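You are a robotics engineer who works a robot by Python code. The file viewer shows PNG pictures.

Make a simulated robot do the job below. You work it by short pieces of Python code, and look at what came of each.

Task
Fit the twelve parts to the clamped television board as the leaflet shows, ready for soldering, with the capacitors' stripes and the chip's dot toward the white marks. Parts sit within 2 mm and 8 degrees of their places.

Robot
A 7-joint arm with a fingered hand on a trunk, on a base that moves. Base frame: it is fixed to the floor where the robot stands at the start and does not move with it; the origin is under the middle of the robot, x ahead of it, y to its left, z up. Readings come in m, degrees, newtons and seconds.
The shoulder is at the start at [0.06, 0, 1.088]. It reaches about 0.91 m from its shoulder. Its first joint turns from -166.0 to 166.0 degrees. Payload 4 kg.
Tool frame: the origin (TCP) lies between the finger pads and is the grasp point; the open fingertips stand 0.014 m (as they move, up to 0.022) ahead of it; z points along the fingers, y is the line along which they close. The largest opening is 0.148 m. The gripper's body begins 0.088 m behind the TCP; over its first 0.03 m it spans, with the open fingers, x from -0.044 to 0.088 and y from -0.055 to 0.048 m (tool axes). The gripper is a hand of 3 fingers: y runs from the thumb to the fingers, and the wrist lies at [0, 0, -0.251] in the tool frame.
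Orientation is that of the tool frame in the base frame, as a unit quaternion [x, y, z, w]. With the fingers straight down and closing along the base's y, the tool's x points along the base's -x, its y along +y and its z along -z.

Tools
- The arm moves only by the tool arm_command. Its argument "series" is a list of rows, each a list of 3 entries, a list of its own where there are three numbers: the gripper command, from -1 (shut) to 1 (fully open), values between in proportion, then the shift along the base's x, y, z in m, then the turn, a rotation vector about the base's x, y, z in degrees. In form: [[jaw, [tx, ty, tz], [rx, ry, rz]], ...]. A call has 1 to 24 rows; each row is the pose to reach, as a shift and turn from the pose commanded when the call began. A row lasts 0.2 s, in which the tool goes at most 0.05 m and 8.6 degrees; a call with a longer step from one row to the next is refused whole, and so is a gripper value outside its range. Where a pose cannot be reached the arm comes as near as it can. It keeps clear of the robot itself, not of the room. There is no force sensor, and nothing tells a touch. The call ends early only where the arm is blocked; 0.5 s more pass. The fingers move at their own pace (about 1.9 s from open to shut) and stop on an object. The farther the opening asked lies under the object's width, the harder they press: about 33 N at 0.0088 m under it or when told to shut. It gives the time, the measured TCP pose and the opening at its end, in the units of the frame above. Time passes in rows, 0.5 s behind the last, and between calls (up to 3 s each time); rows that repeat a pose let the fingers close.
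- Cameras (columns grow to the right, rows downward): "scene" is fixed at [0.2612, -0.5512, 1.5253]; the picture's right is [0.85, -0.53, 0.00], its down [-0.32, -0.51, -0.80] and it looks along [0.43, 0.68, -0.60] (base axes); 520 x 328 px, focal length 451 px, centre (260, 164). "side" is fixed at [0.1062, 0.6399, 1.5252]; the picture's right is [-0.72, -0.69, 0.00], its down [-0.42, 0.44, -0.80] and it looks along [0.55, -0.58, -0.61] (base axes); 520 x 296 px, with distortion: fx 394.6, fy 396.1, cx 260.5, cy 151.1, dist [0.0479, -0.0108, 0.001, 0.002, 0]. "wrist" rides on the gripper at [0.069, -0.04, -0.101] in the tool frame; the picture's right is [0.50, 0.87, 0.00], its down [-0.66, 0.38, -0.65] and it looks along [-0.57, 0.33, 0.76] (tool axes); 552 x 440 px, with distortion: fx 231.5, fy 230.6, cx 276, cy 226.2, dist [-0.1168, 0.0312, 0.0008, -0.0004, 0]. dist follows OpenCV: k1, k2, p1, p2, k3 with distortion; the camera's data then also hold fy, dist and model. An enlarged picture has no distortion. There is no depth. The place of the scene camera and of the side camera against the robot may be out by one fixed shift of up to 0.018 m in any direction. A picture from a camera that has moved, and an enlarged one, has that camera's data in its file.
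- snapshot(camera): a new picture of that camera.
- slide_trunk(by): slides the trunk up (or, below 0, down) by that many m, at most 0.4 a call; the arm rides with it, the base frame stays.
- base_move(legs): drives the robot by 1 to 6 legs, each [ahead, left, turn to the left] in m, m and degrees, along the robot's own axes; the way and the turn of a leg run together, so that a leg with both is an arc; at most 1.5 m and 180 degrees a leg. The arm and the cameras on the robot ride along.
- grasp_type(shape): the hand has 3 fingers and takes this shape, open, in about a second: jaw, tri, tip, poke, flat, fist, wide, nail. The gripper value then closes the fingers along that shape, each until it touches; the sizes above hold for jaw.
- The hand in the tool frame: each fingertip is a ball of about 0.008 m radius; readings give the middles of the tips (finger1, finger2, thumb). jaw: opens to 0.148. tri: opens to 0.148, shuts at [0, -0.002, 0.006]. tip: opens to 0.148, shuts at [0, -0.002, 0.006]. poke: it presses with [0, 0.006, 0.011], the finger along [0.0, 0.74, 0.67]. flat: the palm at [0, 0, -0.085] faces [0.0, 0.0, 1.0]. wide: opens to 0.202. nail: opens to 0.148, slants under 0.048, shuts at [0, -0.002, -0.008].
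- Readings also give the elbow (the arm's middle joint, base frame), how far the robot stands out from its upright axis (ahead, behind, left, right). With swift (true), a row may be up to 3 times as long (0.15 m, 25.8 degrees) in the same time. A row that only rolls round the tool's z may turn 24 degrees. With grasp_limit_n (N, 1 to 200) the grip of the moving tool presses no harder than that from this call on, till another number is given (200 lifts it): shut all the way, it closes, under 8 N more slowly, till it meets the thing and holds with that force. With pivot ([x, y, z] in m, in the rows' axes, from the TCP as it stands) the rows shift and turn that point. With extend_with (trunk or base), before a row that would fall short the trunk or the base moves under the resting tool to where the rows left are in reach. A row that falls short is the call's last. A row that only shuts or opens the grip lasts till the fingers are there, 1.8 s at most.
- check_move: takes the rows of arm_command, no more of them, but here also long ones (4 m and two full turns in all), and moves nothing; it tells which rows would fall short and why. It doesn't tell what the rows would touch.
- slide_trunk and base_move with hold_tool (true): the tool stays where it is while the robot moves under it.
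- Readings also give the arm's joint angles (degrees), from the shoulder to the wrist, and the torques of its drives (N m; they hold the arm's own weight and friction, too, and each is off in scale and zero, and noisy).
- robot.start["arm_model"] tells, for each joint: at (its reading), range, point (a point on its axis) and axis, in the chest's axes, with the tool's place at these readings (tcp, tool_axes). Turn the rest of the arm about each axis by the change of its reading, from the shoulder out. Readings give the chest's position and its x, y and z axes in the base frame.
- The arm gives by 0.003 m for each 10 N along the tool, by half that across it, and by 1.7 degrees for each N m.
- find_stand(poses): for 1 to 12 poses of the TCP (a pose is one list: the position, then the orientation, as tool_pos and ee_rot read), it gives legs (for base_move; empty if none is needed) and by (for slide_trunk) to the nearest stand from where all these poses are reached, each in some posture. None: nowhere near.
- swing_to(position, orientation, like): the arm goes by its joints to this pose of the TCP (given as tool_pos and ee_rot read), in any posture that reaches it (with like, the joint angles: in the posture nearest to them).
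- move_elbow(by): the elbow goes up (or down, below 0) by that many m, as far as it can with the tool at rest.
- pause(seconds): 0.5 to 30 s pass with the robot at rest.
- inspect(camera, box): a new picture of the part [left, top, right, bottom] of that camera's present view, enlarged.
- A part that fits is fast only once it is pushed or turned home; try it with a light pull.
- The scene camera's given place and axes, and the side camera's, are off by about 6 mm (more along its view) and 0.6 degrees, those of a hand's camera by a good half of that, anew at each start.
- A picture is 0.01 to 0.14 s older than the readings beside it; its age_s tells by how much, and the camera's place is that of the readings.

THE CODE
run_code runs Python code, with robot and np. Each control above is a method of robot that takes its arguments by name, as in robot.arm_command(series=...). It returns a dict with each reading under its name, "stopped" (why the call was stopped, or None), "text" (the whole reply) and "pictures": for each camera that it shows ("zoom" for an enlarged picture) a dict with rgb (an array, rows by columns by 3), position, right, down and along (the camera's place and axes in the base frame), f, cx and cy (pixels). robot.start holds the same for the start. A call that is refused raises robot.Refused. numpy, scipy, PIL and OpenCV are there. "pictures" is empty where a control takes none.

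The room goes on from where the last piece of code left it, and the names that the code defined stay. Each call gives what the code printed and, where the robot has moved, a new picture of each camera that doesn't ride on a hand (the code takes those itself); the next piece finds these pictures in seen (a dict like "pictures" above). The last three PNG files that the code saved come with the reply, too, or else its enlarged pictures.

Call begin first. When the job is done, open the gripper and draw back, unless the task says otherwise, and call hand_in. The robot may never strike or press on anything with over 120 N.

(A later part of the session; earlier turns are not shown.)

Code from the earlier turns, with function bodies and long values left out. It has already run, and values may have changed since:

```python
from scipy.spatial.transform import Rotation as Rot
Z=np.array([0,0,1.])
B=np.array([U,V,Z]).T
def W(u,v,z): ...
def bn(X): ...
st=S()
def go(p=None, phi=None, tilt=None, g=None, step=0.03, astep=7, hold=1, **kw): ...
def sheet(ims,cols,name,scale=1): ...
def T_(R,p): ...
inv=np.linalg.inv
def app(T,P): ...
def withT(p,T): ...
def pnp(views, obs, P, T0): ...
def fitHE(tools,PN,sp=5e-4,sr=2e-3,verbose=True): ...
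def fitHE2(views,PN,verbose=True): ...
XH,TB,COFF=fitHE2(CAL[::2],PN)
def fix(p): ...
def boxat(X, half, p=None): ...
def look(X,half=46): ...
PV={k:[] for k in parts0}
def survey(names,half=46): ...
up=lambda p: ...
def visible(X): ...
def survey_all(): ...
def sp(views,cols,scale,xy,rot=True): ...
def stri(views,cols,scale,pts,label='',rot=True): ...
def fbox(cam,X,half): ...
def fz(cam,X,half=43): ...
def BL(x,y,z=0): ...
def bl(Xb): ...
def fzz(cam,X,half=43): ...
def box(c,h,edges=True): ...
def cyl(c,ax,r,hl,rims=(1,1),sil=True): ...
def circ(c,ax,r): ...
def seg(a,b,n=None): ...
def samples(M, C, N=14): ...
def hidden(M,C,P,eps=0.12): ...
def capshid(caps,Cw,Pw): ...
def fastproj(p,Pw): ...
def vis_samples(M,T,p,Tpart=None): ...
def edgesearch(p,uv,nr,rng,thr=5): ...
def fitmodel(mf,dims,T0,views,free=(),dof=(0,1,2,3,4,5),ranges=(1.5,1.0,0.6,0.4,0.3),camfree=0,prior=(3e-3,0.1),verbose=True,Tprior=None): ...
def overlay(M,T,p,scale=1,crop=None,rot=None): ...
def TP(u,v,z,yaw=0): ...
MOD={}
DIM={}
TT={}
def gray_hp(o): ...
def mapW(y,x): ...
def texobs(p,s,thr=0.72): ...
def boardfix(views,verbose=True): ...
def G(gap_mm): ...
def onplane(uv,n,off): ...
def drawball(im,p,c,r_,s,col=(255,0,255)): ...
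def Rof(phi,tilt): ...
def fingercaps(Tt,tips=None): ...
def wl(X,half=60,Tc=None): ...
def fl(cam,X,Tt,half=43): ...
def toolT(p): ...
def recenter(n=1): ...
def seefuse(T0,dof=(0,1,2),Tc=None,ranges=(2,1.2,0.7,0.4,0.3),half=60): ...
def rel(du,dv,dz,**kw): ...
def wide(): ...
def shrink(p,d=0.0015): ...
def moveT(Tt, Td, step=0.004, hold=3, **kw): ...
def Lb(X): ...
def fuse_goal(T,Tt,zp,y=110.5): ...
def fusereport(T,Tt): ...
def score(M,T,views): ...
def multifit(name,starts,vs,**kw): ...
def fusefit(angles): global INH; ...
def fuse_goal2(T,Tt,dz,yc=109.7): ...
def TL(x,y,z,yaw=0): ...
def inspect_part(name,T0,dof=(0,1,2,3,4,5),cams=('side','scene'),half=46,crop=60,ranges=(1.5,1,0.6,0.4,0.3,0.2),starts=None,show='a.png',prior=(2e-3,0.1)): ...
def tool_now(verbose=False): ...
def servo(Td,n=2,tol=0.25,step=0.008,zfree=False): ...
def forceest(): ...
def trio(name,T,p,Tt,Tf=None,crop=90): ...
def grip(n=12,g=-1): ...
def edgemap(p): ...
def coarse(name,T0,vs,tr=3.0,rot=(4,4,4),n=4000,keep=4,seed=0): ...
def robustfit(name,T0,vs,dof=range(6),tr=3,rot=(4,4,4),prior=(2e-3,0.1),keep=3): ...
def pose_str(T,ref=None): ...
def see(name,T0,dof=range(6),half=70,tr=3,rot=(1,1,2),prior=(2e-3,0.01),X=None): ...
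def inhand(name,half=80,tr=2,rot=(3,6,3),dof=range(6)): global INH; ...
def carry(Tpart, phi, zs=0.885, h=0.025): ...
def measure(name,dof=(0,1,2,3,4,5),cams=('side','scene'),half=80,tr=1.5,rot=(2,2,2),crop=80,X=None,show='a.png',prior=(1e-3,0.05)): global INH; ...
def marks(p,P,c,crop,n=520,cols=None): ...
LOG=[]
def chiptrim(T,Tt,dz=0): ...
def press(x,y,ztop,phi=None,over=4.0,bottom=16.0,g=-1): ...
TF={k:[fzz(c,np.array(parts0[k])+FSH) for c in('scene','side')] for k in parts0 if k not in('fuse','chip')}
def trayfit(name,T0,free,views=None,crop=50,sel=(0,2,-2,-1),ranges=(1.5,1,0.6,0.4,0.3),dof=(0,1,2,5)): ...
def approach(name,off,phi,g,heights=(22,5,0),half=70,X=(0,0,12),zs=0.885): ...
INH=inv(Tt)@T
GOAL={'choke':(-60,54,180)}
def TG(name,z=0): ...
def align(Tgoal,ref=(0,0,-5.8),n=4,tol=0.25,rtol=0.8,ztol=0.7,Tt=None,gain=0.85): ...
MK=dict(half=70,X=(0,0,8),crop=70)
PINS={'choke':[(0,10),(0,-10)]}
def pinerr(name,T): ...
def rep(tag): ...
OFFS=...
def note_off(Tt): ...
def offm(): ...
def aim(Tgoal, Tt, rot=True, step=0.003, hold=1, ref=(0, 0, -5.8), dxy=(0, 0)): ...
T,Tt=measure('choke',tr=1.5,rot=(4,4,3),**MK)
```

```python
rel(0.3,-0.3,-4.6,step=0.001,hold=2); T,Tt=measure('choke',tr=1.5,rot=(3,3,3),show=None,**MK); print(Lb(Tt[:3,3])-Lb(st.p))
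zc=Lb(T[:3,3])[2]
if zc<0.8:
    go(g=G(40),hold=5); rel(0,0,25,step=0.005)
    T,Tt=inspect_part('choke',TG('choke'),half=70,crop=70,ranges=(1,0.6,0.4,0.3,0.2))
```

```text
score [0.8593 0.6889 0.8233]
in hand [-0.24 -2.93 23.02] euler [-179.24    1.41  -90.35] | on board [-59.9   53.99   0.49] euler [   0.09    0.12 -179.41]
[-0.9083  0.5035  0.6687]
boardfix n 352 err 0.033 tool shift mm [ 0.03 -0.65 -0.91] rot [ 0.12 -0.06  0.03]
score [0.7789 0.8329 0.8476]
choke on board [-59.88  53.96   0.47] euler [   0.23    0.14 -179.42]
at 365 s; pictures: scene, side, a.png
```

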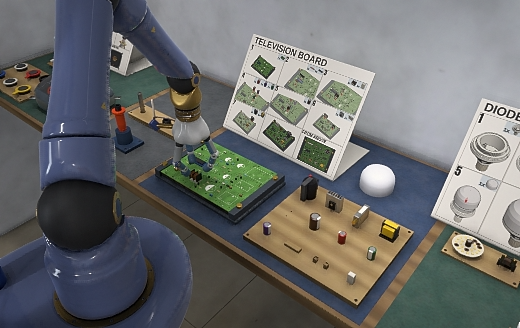

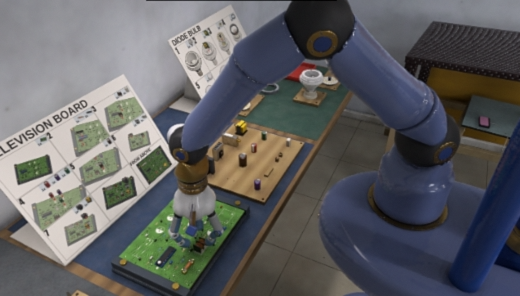

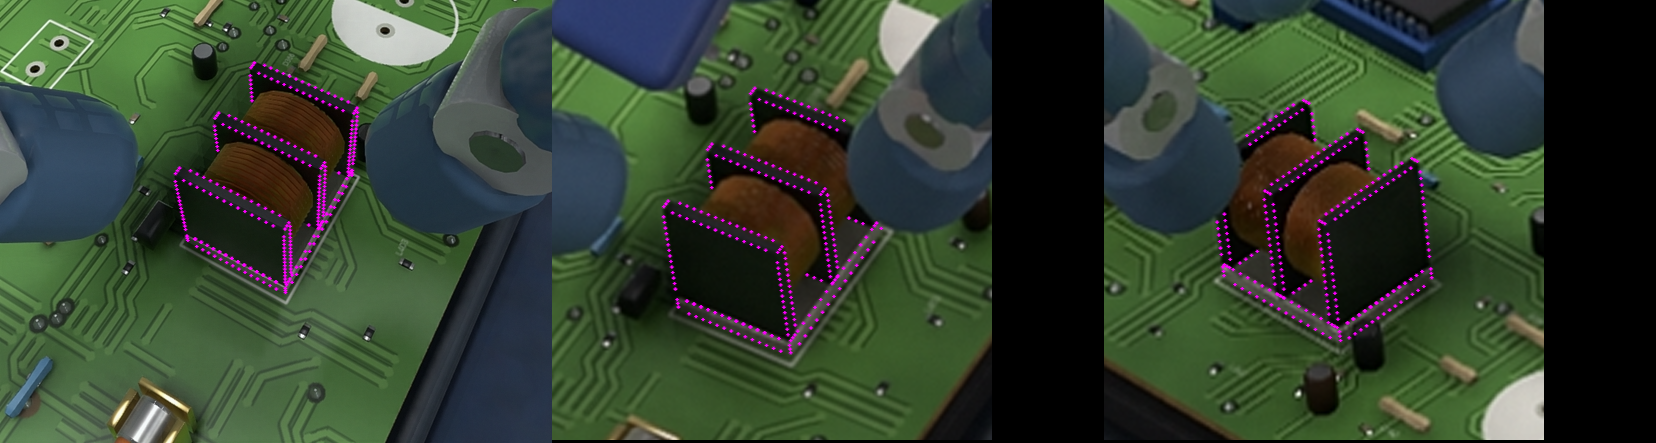

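```python
press(-60,54,24,over=3.0)
go(g=G(45),hold=4)
T,Tt=inspect_part('choke',TG('choke',0.4),half=70,crop=70,ranges=(1,0.6,0.4,0.3,0.2))
```

```text
pressed: tool [-59.64  54.78  39.36] wanted z 37.0 tips [4.9 5.  4.8]
boardfix n 374 err 0.032 tool shift mm [ 0.07  0.27 -1.  ] rot [-0.09 -0.05  0.03]
score [0.7668 0.8206 0.8741]
choke on board [-59.87  53.97   0.52] euler [   0.25    0.2  -179.4 ]
at 373 s; pictures: scene, side, a.png
```

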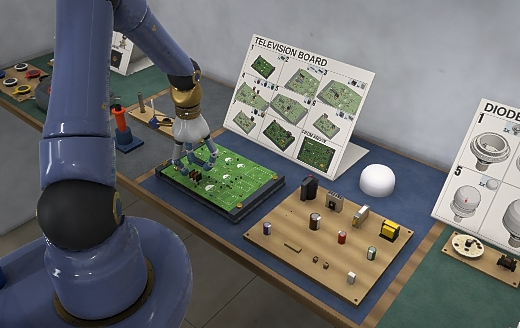

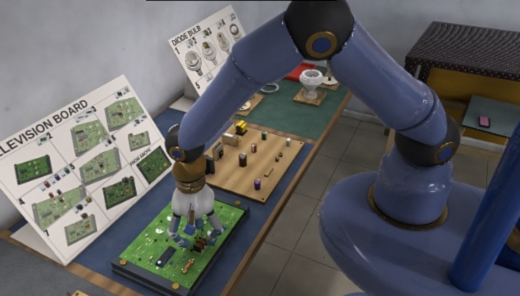

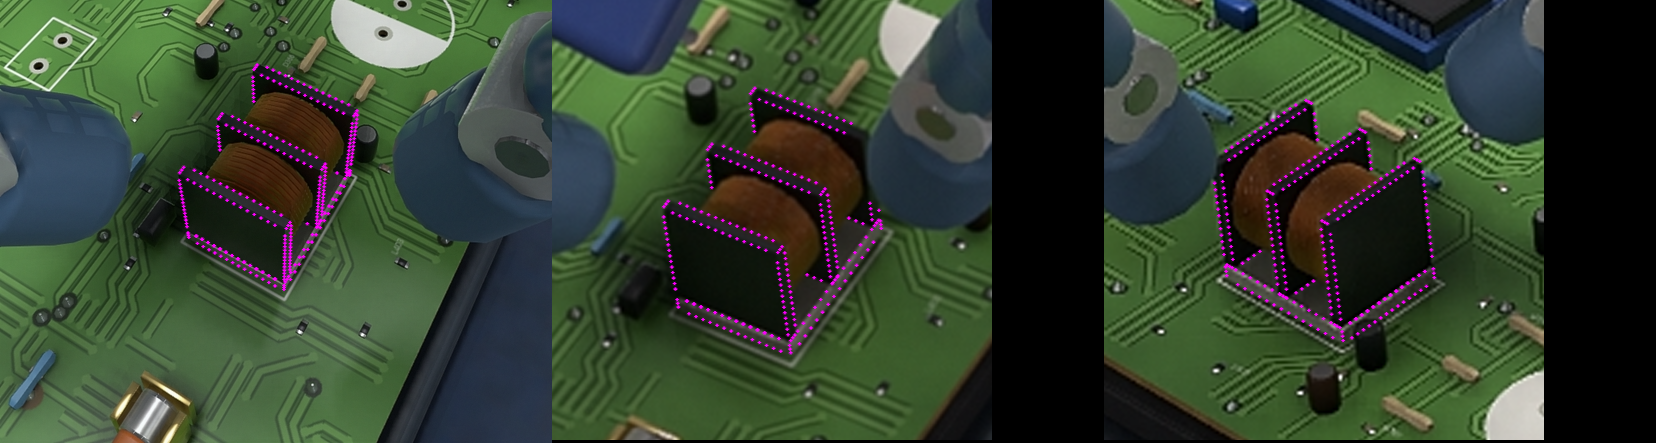

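```python
MOD['xtal']=lambda D:[box((0,0,D['h']/2),(D['w']/2,D['l']/2,D['h']/2),'sil')]+[seg((sx*(D['w']/2-.25),sy*(D['l']/2-.25),1.5),(sx*(D['w']/2-.25),sy*(D['l']/2-.25),D['h']-1.5),None) for sx in(-1,1) for sy in(-1,1)][:0]
GOAL['xtal']=(0,46,0); PINS['xtal']=[(0,4),(0,-4)]
T,p,Tt=approach('xtal',(0,-2.2,6+18),-90,G(30),half=56)
```

```text
score [0.9435]
xtal world [ 666.37 -361.79  774.57] euler [0.   0.   0.07] | in tool [ 0.05 -1.27 46.22]
score [0.9587]
xtal world [ 666.51 -362.02  774.79] euler [0.   0.   0.07] | in tool [-1.32 -2.65 28.21]
score [0.9746]
xtal world [ 665.98 -360.59  773.9 ] euler [0.   0.   0.07] | in tool [ 0.64 -2.12 23.95]
at 382 s; pictures: scene, side, a.png
```

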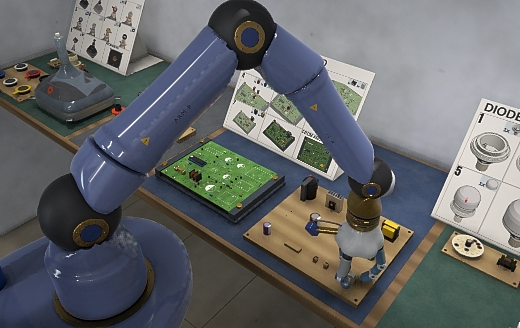

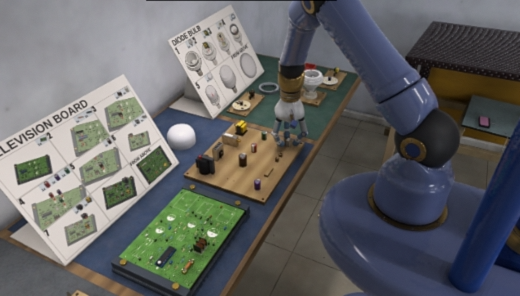

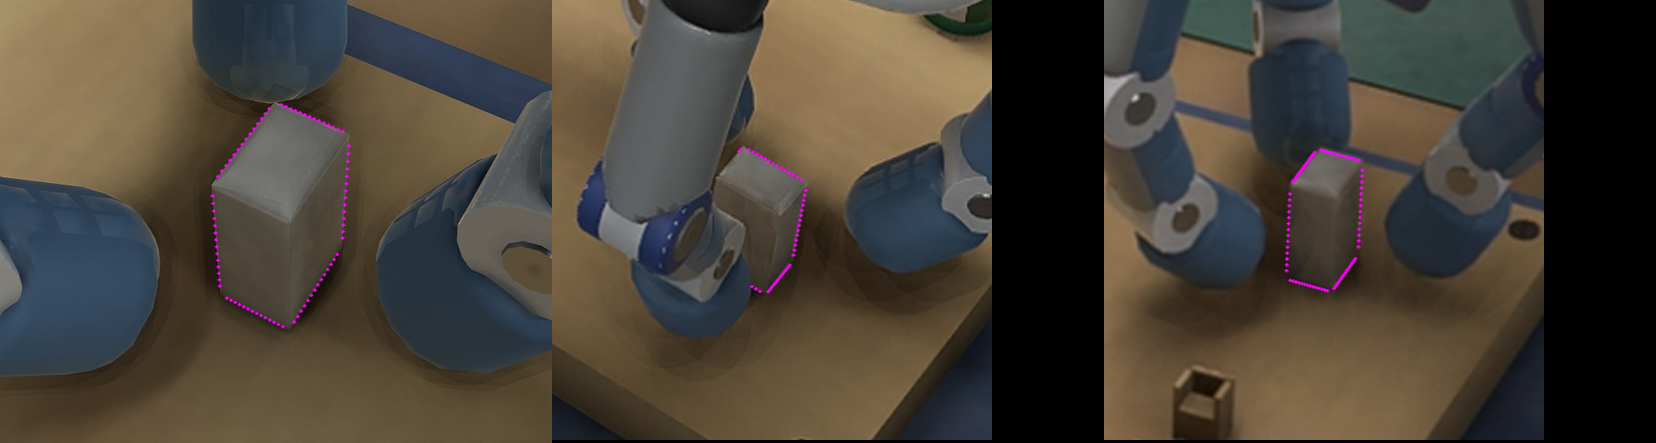

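```python
MOD['xtal']=lambda D:[box((0,0,D['h']/2),(D['w']/2,D['l']/2,D['h']/2),True)]
def pick(name,n,half=70,lift=37):
    global INH,T,p,Tt
    INH=inv(Tt)@T; print(pose_str(T,Tt))
    grip(n); T,p,Tt=inhand(name,half=half,rot=(3,3,3))
    rel(0,0,10,step=0.002,hold=0); rel(0,0,lift-10,step=0.006); T,p,Tt=inhand(name,half=half,rot=(4,4,6)); trio(name,T,p,Tt)
pick('xtal',3,half=56)
```

```text
[ 0.64 -2.12 23.95] euler [-179.91   -0.02   89.85]
gap 0.0101 [ 12.6   8.3   5.5 -12.8   7.4   5.3  -0.5 -10.6   6.8]
score [0.7892]
in hand [ 1.1  -1.9  21.89] euler [179.05  -5.01  87.96] tips [ 12.6   8.3   5.5 -12.8   7.4   5.3  -0.5 -10.6   6.8]
score [0.7765]
in hand [ 1.07 -1.69 22.14] euler [179.01  -3.48  88.01] tips [ 13.9   7.7   6.4 -12.8   7.4   5.3   0.3 -12.    6.1]
at 388 s; pictures: scene, side, a.png
```

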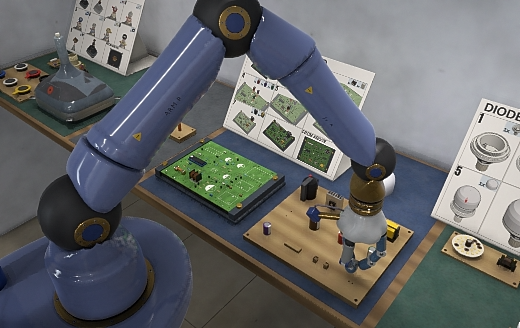

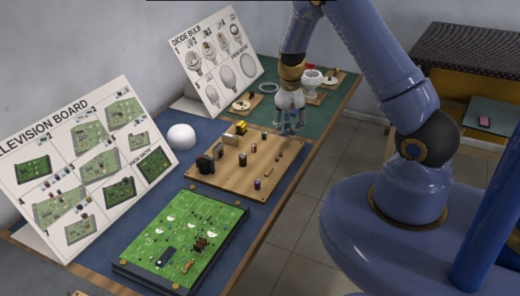

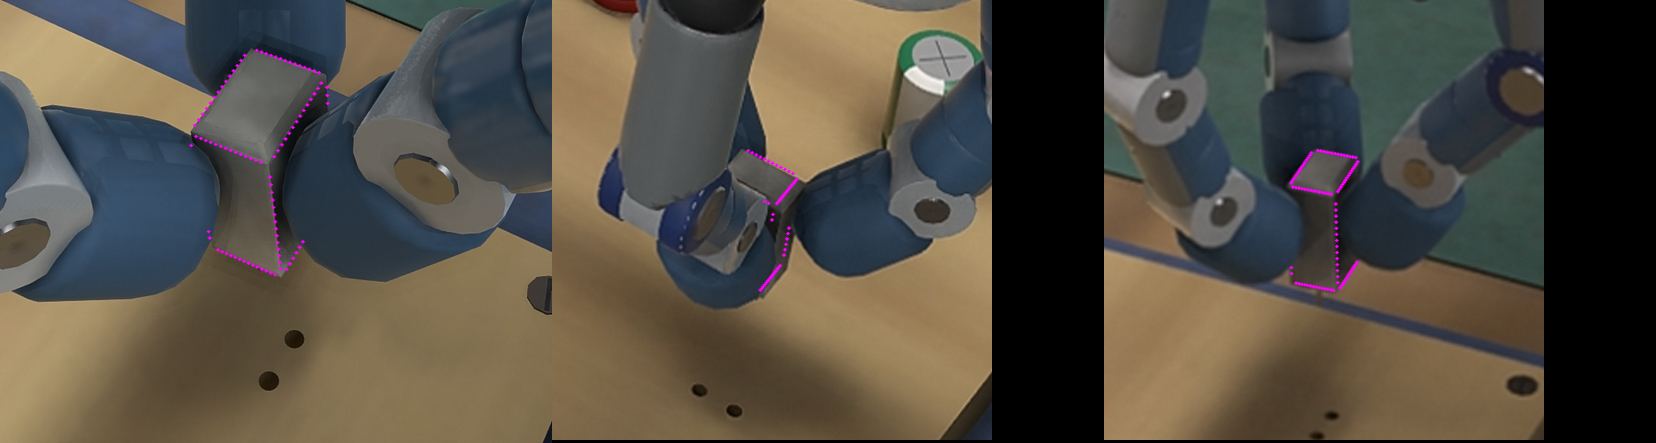

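```python
def hover(name,phi,zs=0.885,h=18):
    global T,Tt
    carry(TG(name),phi,zs=zs,h=h*1e-3)
    T,Tt=measure(name,tr=1.5,rot=(4,4,4),show=None,**MK); OFFS.clear(); note_off(Tt)
    for z in (13,11,9.3):
        aim(TG(name,z),Tt); T,Tt=measure(name,tr=0 if z!=11 else 1,rot=(2,2,2),show='a.png' if z<10 else None,**MK); note_off(Tt)
    pinerr(name,T); print('offsets',np.round(OFFS,2).tolist())
MK=dict(half=56,X=(0,0,8),crop=56)
hover('xtal',-90)
```

```text
tcp bench [0.7468 0.105  0.8289] cmd [0.7472 0.1063 0.8288] phi -89.98 zaxis [ 0.004  -0.0021 -1.    ] gap 0.0105 J [-40.1, 46.9, -22.8, 94.9, 24.3, 43.0, 6.3] t 395.8
score [0.7372 0.8398 0.8833]
in hand [ 0.18 -0.62 23.12] euler [-179.47   -2.12   88.92] | on board [-0.75 45.02 16.96] euler [0.45 2.03 0.98]
score [0.7102 0.7097 0.7634]
in hand [ 0.37 -0.73 22.97] euler [-179.7    -2.86   87.23] | on board [-0.38 46.09 12.44] euler [-0.38  0.77  1.6 ]
score [0.799  0.7744 0.8666]
in hand [ 0.28 -0.56 23.08] euler [-179.67   -2.65   86.71] | on board [-0.3  45.96 10.84] euler [ 0.06 -0.06  0.81]
score [0.7063 0.893  0.8595]
in hand [ 0.18 -0.52 23.26] euler [179.51  -2.74  86.57] | on board [-0.1  45.93  9.35] euler [-0.72 -0.01 -0.08]
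pin tips vs holes [[-0.1, -0.14, 3.5], [-0.11, -0.14, 3.6]]
offsets [[-0.47, 0.39, -0.1], [-0.74, 0.32, -0.79], [-1.01, 0.39, -0.51], [-0.93, 0.36, -0.25]]
at 398 s; pictures: scene, side, a.png
```

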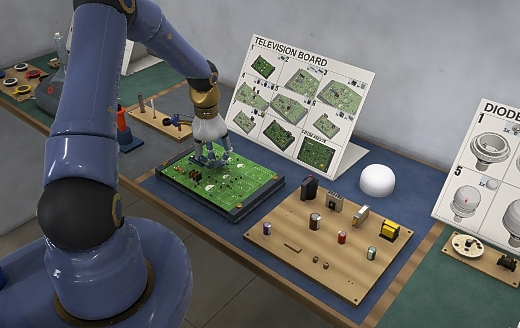

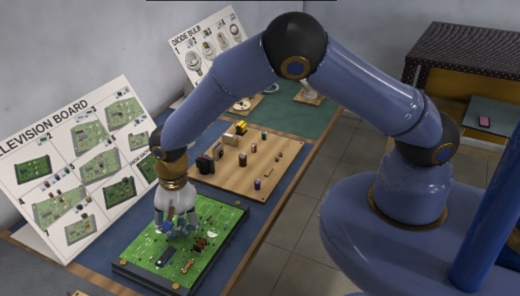

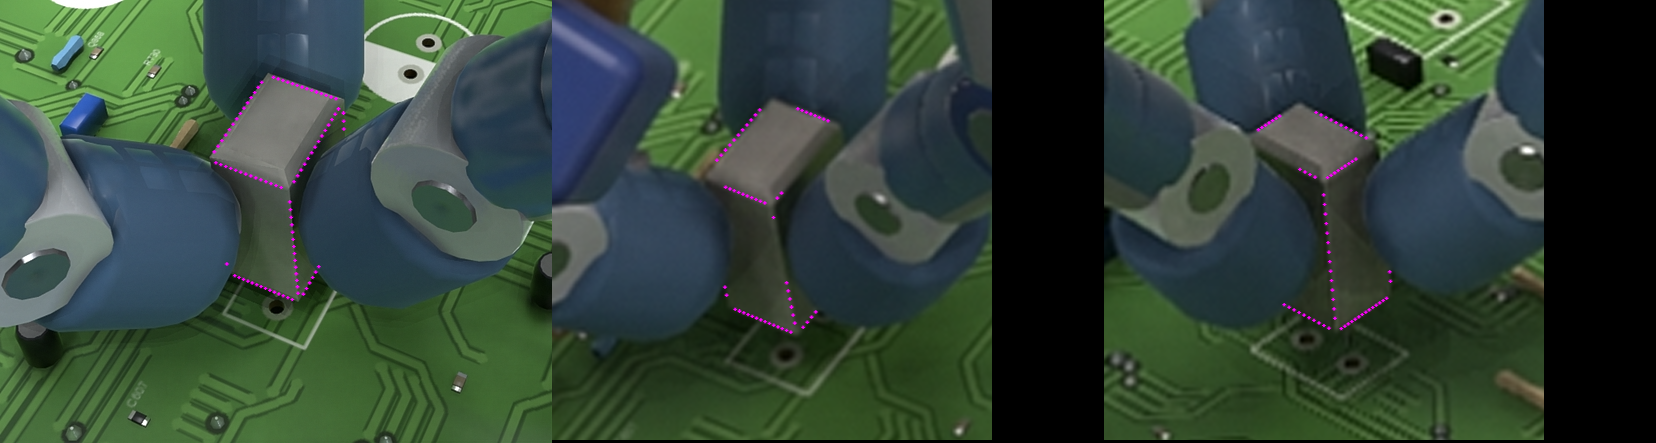

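```python
def insert(name,z1=3.2,zend=-0.3):
    global T,Tt
    aim(TG(name,z1),Tt,rot=False,step=0.0009,hold=1); T,Tt=measure(name,tr=2,rot=(5,5,3),**MK); e=pinerr(name,T); print('off',(Lb(Tt[:3,3])-Lb(st.p)).round(2))
    if e[:,2].max()<-1.0 and np.abs(e[:,:2]).max()<1.0:
        z=Lb(T[:3,3])[2]; d=Lb(Tt[:3,3])-Lb(st.p)-np.mean(OFFS[-10:],0)
        rel(0,0,zend-z+d[2],step=0.001,hold=2); T,Tt=measure(name,tr=1.5,rot=(3,3,3),**MK); pinerr(name,T); print('off',(Lb(Tt[:3,3])-Lb(st.p)).round(2))
        return True
    print('NOT IN'); return False
insert('xtal')
```

```text
score [0.732  0.952  0.8098]
in hand [ 0.41 -0.42 22.71] euler [-179.46   -3.77   86.3 ] | on board [ 0.19 45.92  5.77] euler [0.33 0.92 0.22]
pin tips vs holes [[0.09, -0.05, -0.01], [0.12, -0.05, -0.05]]
off [-0.72 -0.03  1.61]
NOT IN
at 400 s; pictures: scene, side, a.png
```

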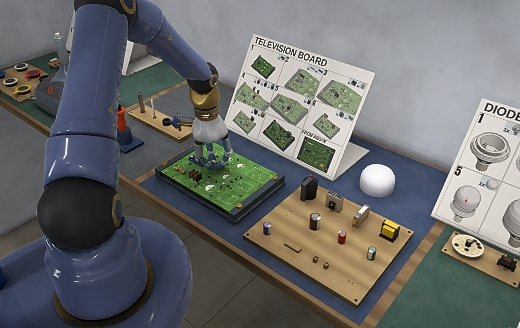

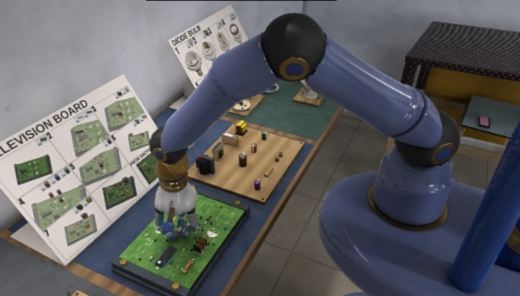

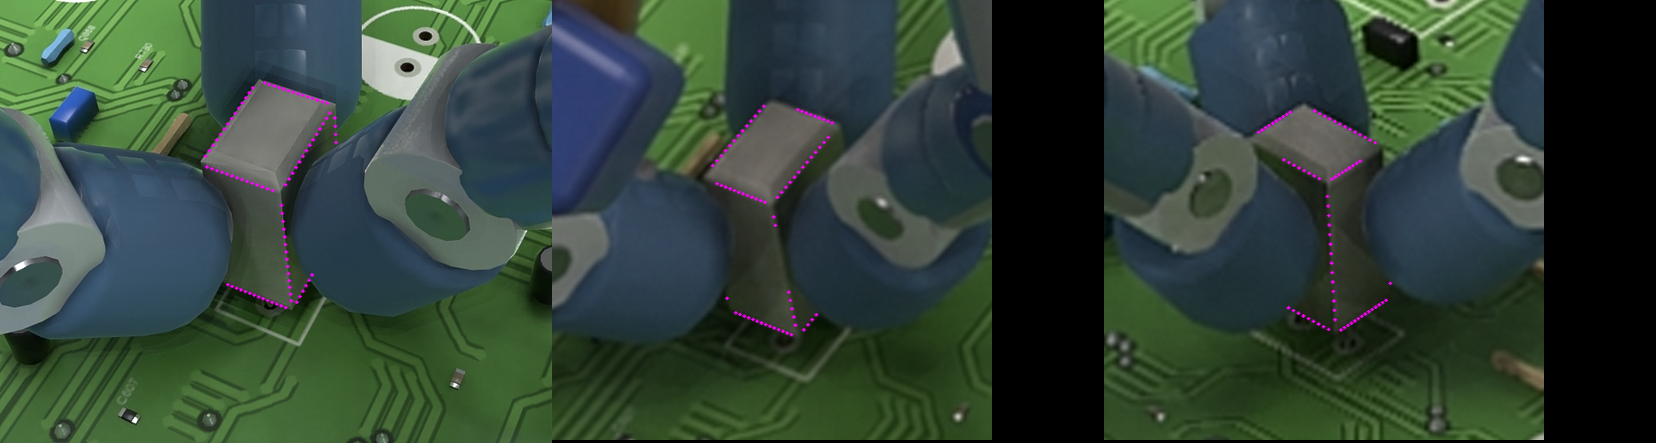

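```python
def pinview(name,T,vs,crop=20):
    P=[app(T,np.array([x,y,-5.8])*1e-3) for x,y in PINS[name]]; c=app(TG(name),np.zeros(3))
    ims=[marks(q,[c+Z*1],c+Z*0.002,crop,n=440) for q in vs]+[marks(q,P,c+Z*0.002,crop,n=440) for q in vs]
    sheet(ims,len(vs),'a.png')
pinview('xtal',T,st.vs); print(st.r['joint torques'],np.array(st.r['fingertips']).ravel()*1000)
```

```text
[-0.43, -16.13, -2.13, -3.53, -0.01, 0.07, 0.01] [ 12.8   7.6   6.3 -12.8   7.    5.5   0.4 -10.9   6.1]
at 400 s; pictures: a.png
```

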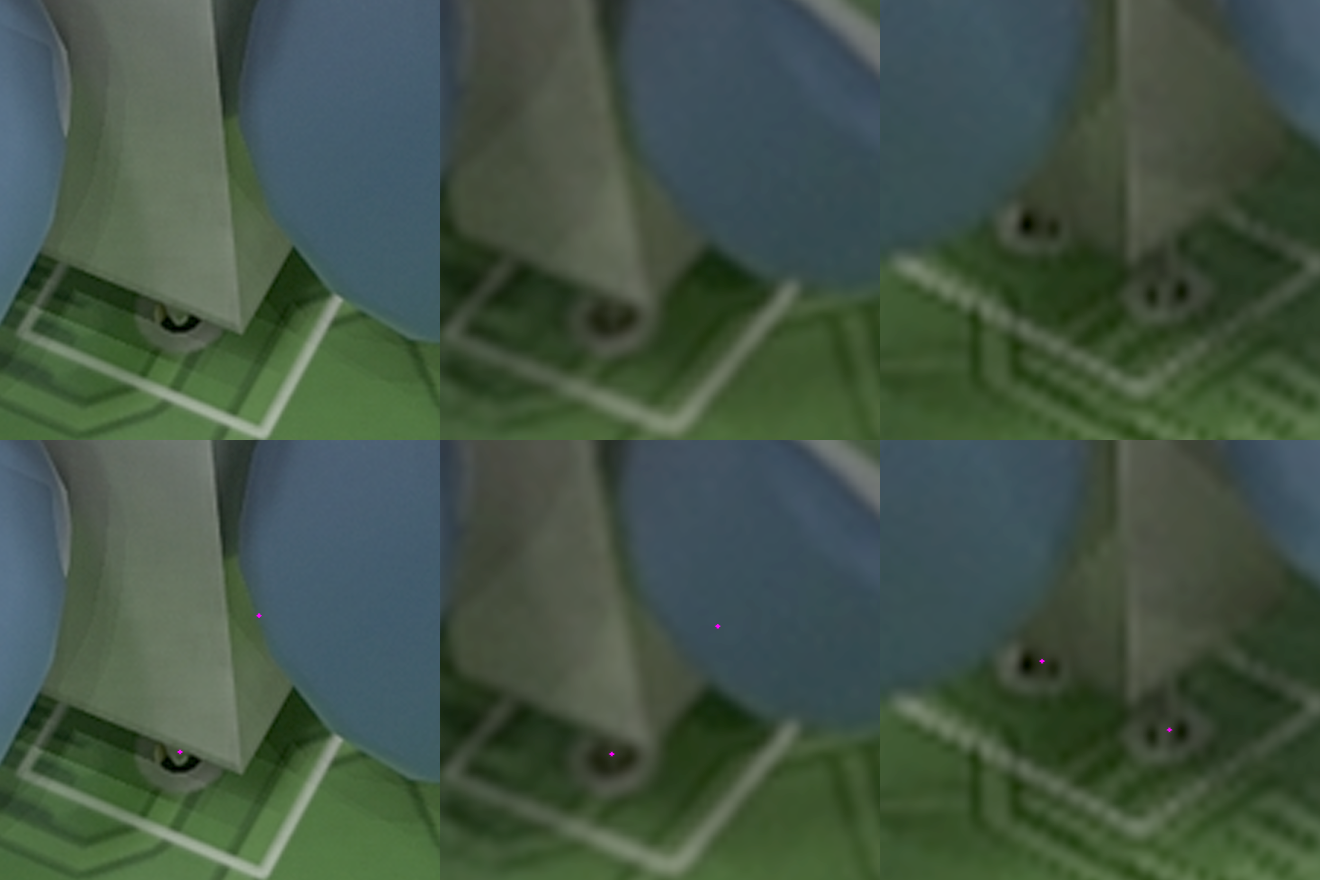

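```python
rel(0,0,-1.5,step=0.001,hold=3); T,Tt=measure('xtal',tr=2,rot=(4,4,3),**MK); pinerr('xtal',T); print('off',(Lb(Tt[:3,3])-Lb(st.p)).round(2),st.r['joint torques'],np.array(st.r['fingertips']).ravel()*1000)
print(Lb(app(Tt,np.array(st.r['fingertips']))))
```

```text
score [0.7253 0.9462 0.7794]
in hand [-0.04 -0.54 22.28] euler [179.26  -4.96  86.34] | on board [ 0.32 46.03  5.38] euler [-0.93  2.1   0.17]
pin tips vs holes [[0.09, -0.06, -0.48], [0.12, -0.06, -0.35]]
off [-0.43  0.52  2.29] [-0.38, -15.58, -2.11, -3.57, -0.03, 0.04, 0.02] [ 12.8   7.6   6.3 -12.8   7.    5.5   0.4 -10.9   6.1]
[[  8.4154  58.4053  21.7425]
 [  6.2222  32.8916  22.5169]
 [-10.7906  47.1511  21.0205]]
at 401 s; pictures: scene, side, a.png
```

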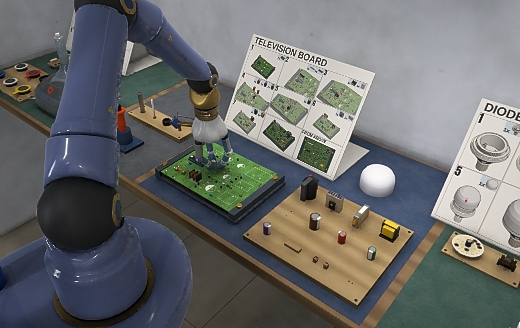

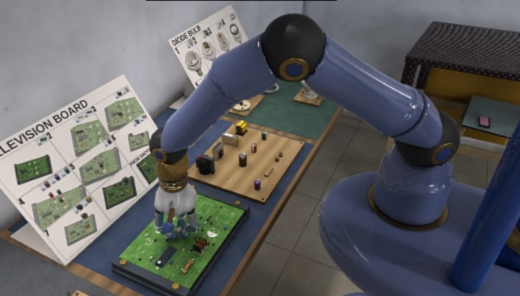

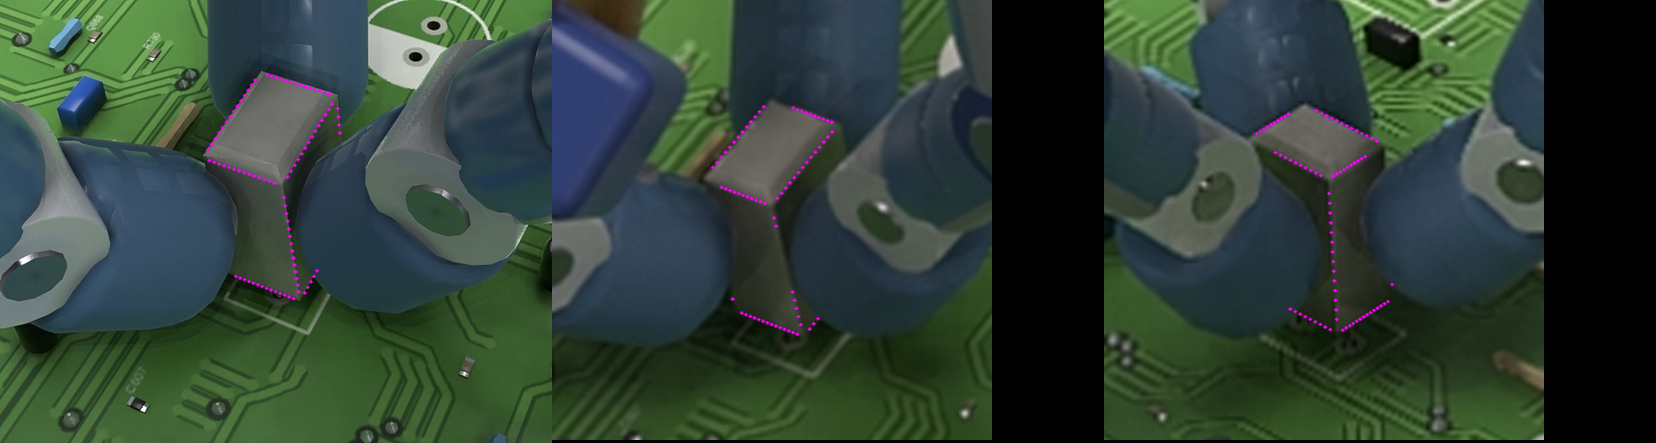

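```python
st.r=robot.pause(seconds=2); T,Tt=measure('xtal',tr=2,rot=(4,4,3),**MK); pinerr('xtal',T); print('off',(Lb(Tt[:3,3])-Lb(st.p)).round(2),st.r['joint torques'],np.array(st.r['fingertips']).ravel()*1000)
pinview('xtal',T,st.vs)
```

```text
score [0.7306 0.941  0.8648]
in hand [-0.07 -0.42 22.11] euler [178.25  -5.02  86.18] | on board [ 0.33 46.1   5.28] euler [-1.94  2.18  0.31]
pin tips vs holes [[0.09, -0.1, -0.65], [0.14, -0.1, -0.38]]
off [-0.52  0.63  2.01] [-0.23, -15.9, -2.35, -3.63, -0.08, -0.02, 0.0] [ 12.8   7.6   6.3 -11.5   6.6   5.7   0.4 -10.9   6.1]
at 403 s; pictures: scene, side, a.png
```

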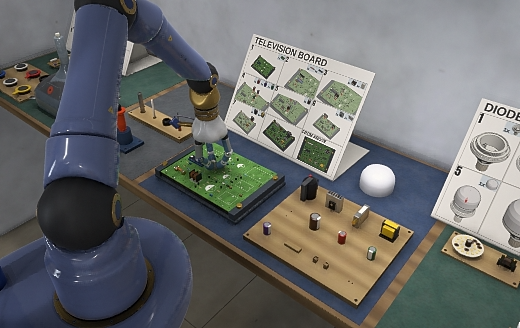

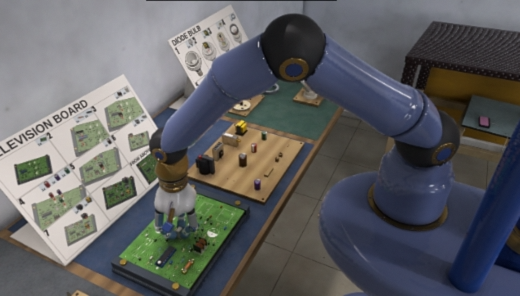

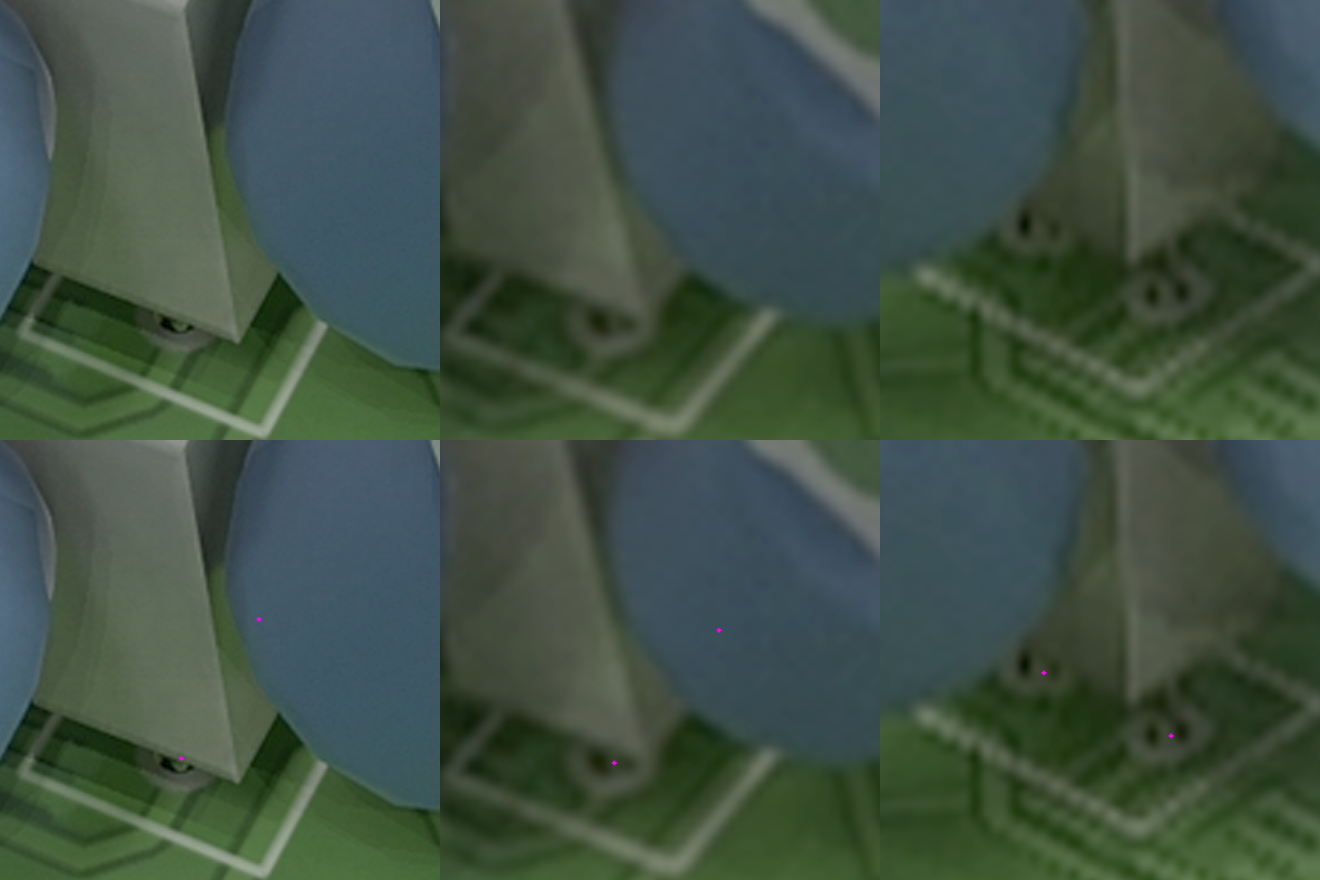

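```python
rel(-0.6,-0.6,-1.0,step=0.001,hold=2,grasp_limit_n=5)
T,Tt=measure('xtal',tr=2.5,rot=(4,4,3),show=None,**MK); pinerr('xtal',T); print('off',(Lb(Tt[:3,3])-Lb(st.p)).round(2),st.r['joint torques'],np.array(st.r['fingertips']).ravel()*1000)
rel(0,0,-1.5,step=0.001,hold=2)
T,Tt=measure('xtal',tr=2.5,rot=(4,4,3),**MK); pinerr('xtal',T); print('off',(Lb(Tt[:3,3])-Lb(st.p)).round(2),st.r['joint torques'],np.array(st.r['fingertips']).ravel()*1000)
```

```text
score [0.8034 0.8868 0.8297]
in hand [ 0.37  0.06 21.41] euler [-179.97   -3.92   86.22] | on board [ 0.14 46.03  5.04] euler [-0.11  1.03  0.27]
pin tips vs holes [[0.02, 0.02, -0.77], [0.06, 0.02, -0.75]]
off [-0.6   0.73  2.05] [-0.09, -15.46, -2.39, -2.99, -0.15, 0.08, 0.01] [ 13.1   8.    4.9 -12.4   6.9   5.4   0.9  -9.9   6.4]
score [0.8098 0.8666 0.856 ]
in hand [ 0.46  0.21 21.21] euler [-179.7    -3.67   86.27] | on board [ 0.11 45.93  4.43] euler [0.17 0.75 0.21]
pin tips vs holes [[0.02, -0.05, -1.36], [0.05, -0.05, -1.38]]
off [-0.78  0.53  2.73] [-0.05, -14.65, -2.26, -2.66, -0.18, 0.14, 0.01] [ 13.1   8.    4.9 -12.4   6.9   5.4   0.9  -9.9   6.4]
at 404 s; pictures: scene, side, a.png
```

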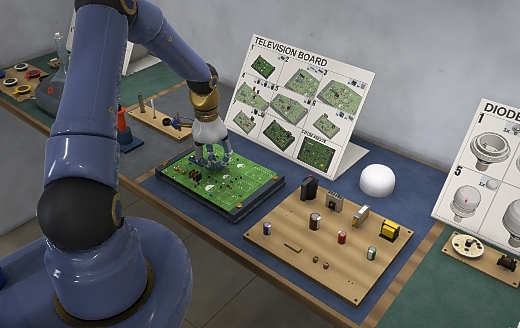

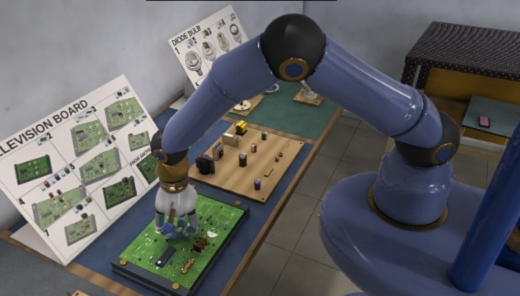

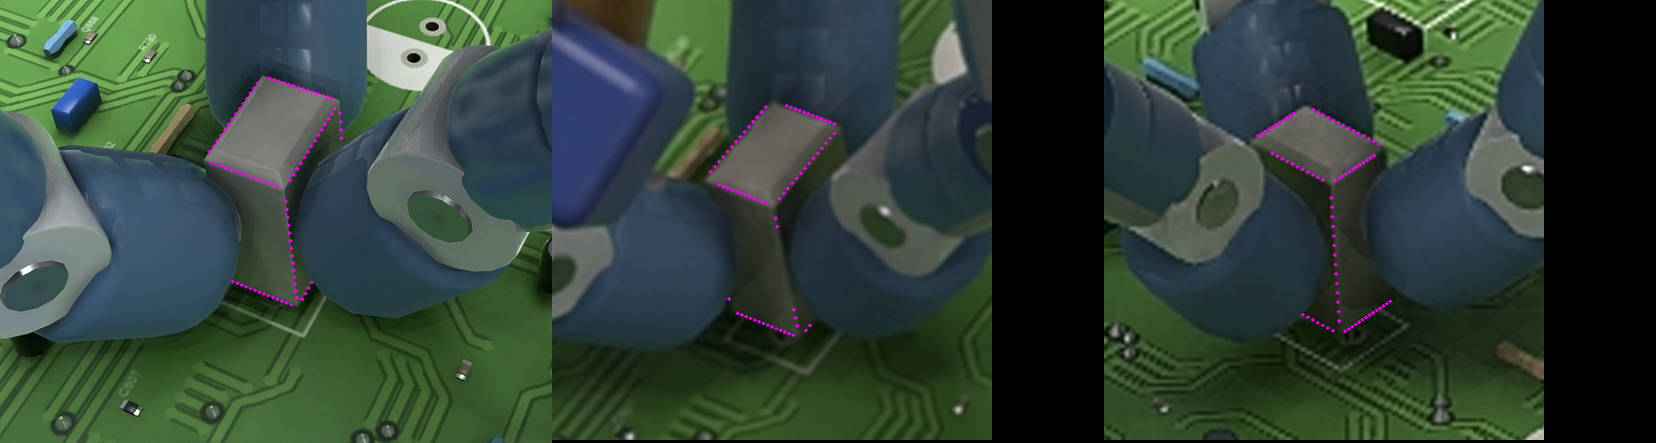

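```python
def pushin(name,zgoal=0.9,maxdef=5.5,dz=1.8,n=6):
    global T,Tt
    for i in range(n):
        z=Lb(T[:3,3])[2]; d=Lb(Tt[:3,3])-Lb(st.p)-np.mean(OFFS[-10:],0)
        if z<zgoal or d[2]>maxdef: break
        rel(0,0,-dz,step=0.001,hold=2)
        T,Tt=measure(name,tr=2,rot=(3,3,2),**MK); print('off',(Lb(Tt[:3,3])-Lb(st.p)).round(2),st.r['joint torques'])
pushin('xtal',n=4)
```

```text
score [0.7288 0.9605 0.8251]
in hand [ 0.05 -0.11 20.9 ] euler [178.44  -5.37  86.22] | on board [ 0.31 45.83  3.37] euler [-1.69  2.45  0.26]
off [-0.23  0.83  3.18] [0.1, -14.09, -2.05, -2.33, -0.13, 0.04, -0.02]
score [0.7666 0.8674 0.8794]
in hand [ 0.01 -0.22 20.79] euler [178.93  -5.11  86.24] | on board [ 0.21 45.71  1.58] euler [-1.23  2.24  0.22]
off [-0.19  0.75  3.09] [-0.23, -14.53, -2.06, -3.21, -0.06, -0.12, 0.01]
score [0.7808 0.8796 0.8637]
in hand [ 0.01  0.28 20.14] euler [179.46  -3.63  86.2 ] | on board [ 0.12 45.66  1.39] euler [-0.7   0.69  0.24]
off [-0.77  0.73  4.02] [-0.89, -13.3, -1.23, -2.65, 0.1, 0.02, 0.02]
score [0.6739 0.947  0.8163]
in hand [ 0.22  0.27 19.39] euler [179.24  -3.62  86.22] | on board [ 0.13 45.48  1.15] euler [-0.91  0.67  0.24]
off [-0.73  0.33  4.83] [-0.45, -12.27, -1.41, -2.16, 0.01, -0.01, 0.0]
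at 408 s; pictures: scene, side, a.png
```

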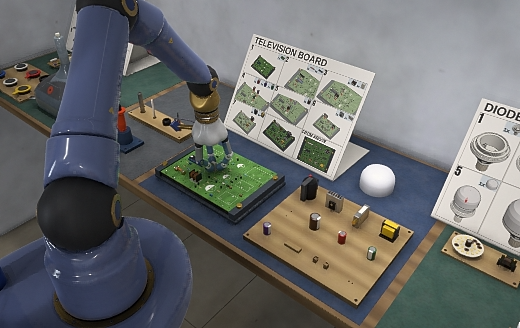

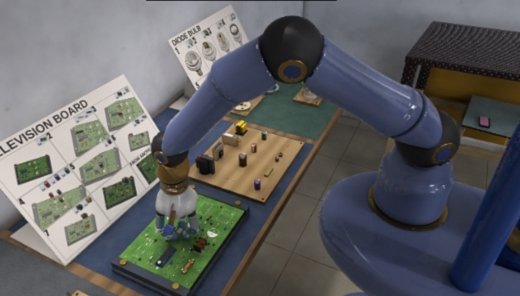

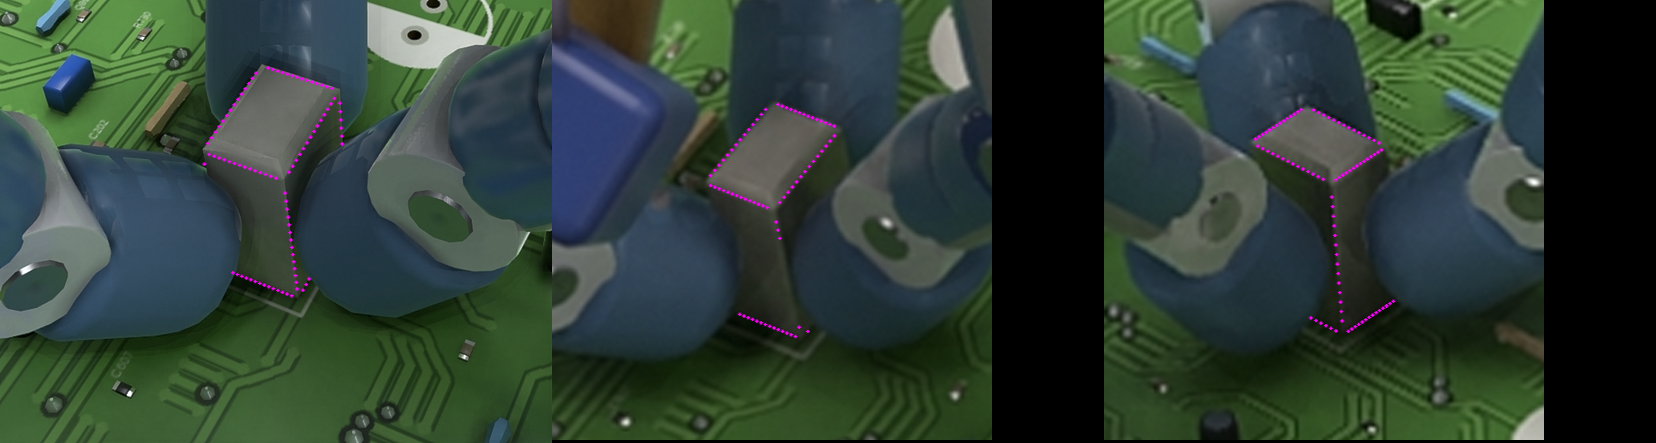

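```python
def release(name,g,up=28):
    d=Lb(Tt[:3,3])-Lb(st.p)-np.mean(OFFS[-10:],0)
    if d[2]>1.5: rel(0,0,d[2]-0.8,hold=0)
    go(g=g,hold=5); rel(0,0,up,step=0.006,hold=1)
release('xtal',G(28))
press(0,46,24.6,over=3.5)
go(g=G(45),hold=4)
T,Tt=inspect_part('xtal',TG('xtal',1.1),half=56,crop=56,ranges=(1,0.6,0.4,0.3,0.2))
```

```text
pressed: tool [ 1.08 45.72 42.12] wanted z 37.1 tips [4.9 6.3 5.8]
boardfix n 364 err 0.037 tool shift mm [-0.3   0.19  0.53] rot [-0.02  0.    0.05]
score [0.776  0.8236 0.7952]
xtal on board [ 0.09 45.32  1.29] euler [-0.91 -0.59 -0.26]
at 421 s; pictures: scene, side, a.png
```

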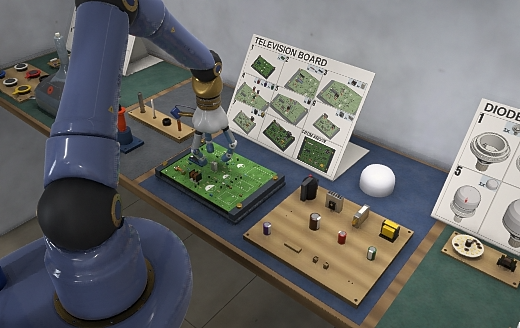

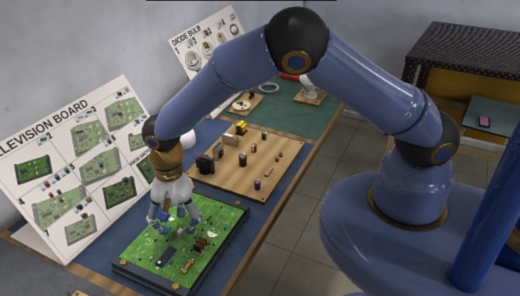

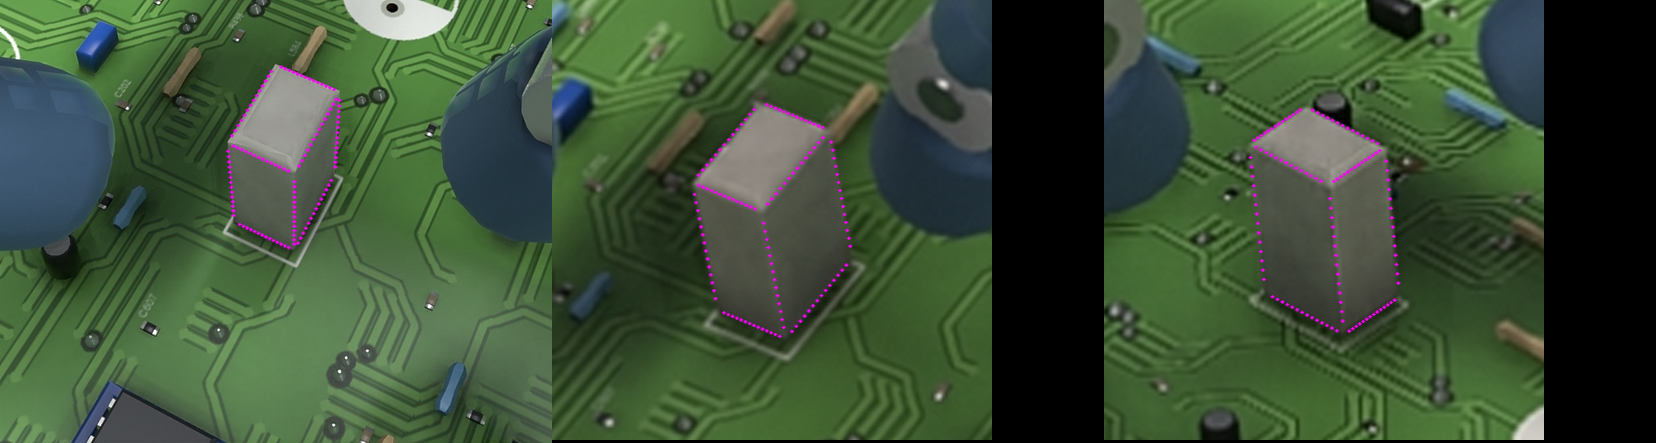

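```python
go(np.r_[st.p[:2],0.90],step=0.02,hold=0)
def capmodel(D):
    r_,h=D['r'],D['h']; a=np.radians(D['al']*10); M=[]
    M.append(cyl((0,0,(h-1.6+0)/2),2,r_,(h-1.6)/2,(0,0),True))
    M.append(circ((0,0,h+0.05),2,D['rd']))
    M.append(dict(cyl((0,0,D['zb']+0.5),2,D['rb'],0.5,('sil',0),False)))
    for s in(-1,1):
        n=np.array([s*np.sin(a),np.cos(a),0]); q=n*(r_+0.05)
        M.append(seg(q+[0,0,4],q+[0,0,h-2.5],n-np.array([0,0,0.3])))
        e=seg(n*(D['rd']+0.3)+[0,0,h],n*(D['rd']+0.55*(r_-D['rd']))+[0,0,h-0.1],(0,0,1)); e['N']=4; M.append(e)
    return M
for k in('red','purple','green','brown'): MOD[k]=capmodel
v=[PV[k][i] for k,i in [('red',1),('red',2),('brown',1),('green',1),('purple',1),('brown',4)]]
stri(v,3,.85,[(231,82),(618,171)],'red top'); stri(v,3,.85,[(1140,64),(1096,539)],'brown top')
stri(v,3,.85,[(178,116),(651,226)],'red stripe corner');stri(v,3,.85,[(188,55),(591,226)],'red stripe corner')
for k,(u,vv,yaw) in {'red':(751.8,-287.2,0),'green':(751.8,-361.2,90),'purple':(667,-139.3,180),'brown':(751.8,-213.2,180)}.items():
    DIM[k]=dict(r=9,h=28.5,rd=6.4,al=2.8,zb=1.2,rb=9) if k!='brown' else dict(r=12.5,h=38.5,rd=9,al=2.8,zb=1.2,rb=12.5)
    TT[k]=TP(u,vv,772.6,yaw)
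sheet([overlay(capmodel(DIM[k]),TT[k],q,crop=(56,380)) for k in('red','brown') for q in (PV[k][1],PV[k][4],TF[k][0],TF[k][1])],4,'a.png')
```

```text
red top [ 750.9 -287.9  800.4] [0.26 0.26]
brown top [ 751.9 -213.   809.9] [0.01 0.01]
red stripe corner [ 746.5 -280.1  798.6] [0.28 0.28]
red stripe corner [ 755.6 -280.   798.9] [0.19 0.19]
at 422 s; pictures: scene, side, a.png
```

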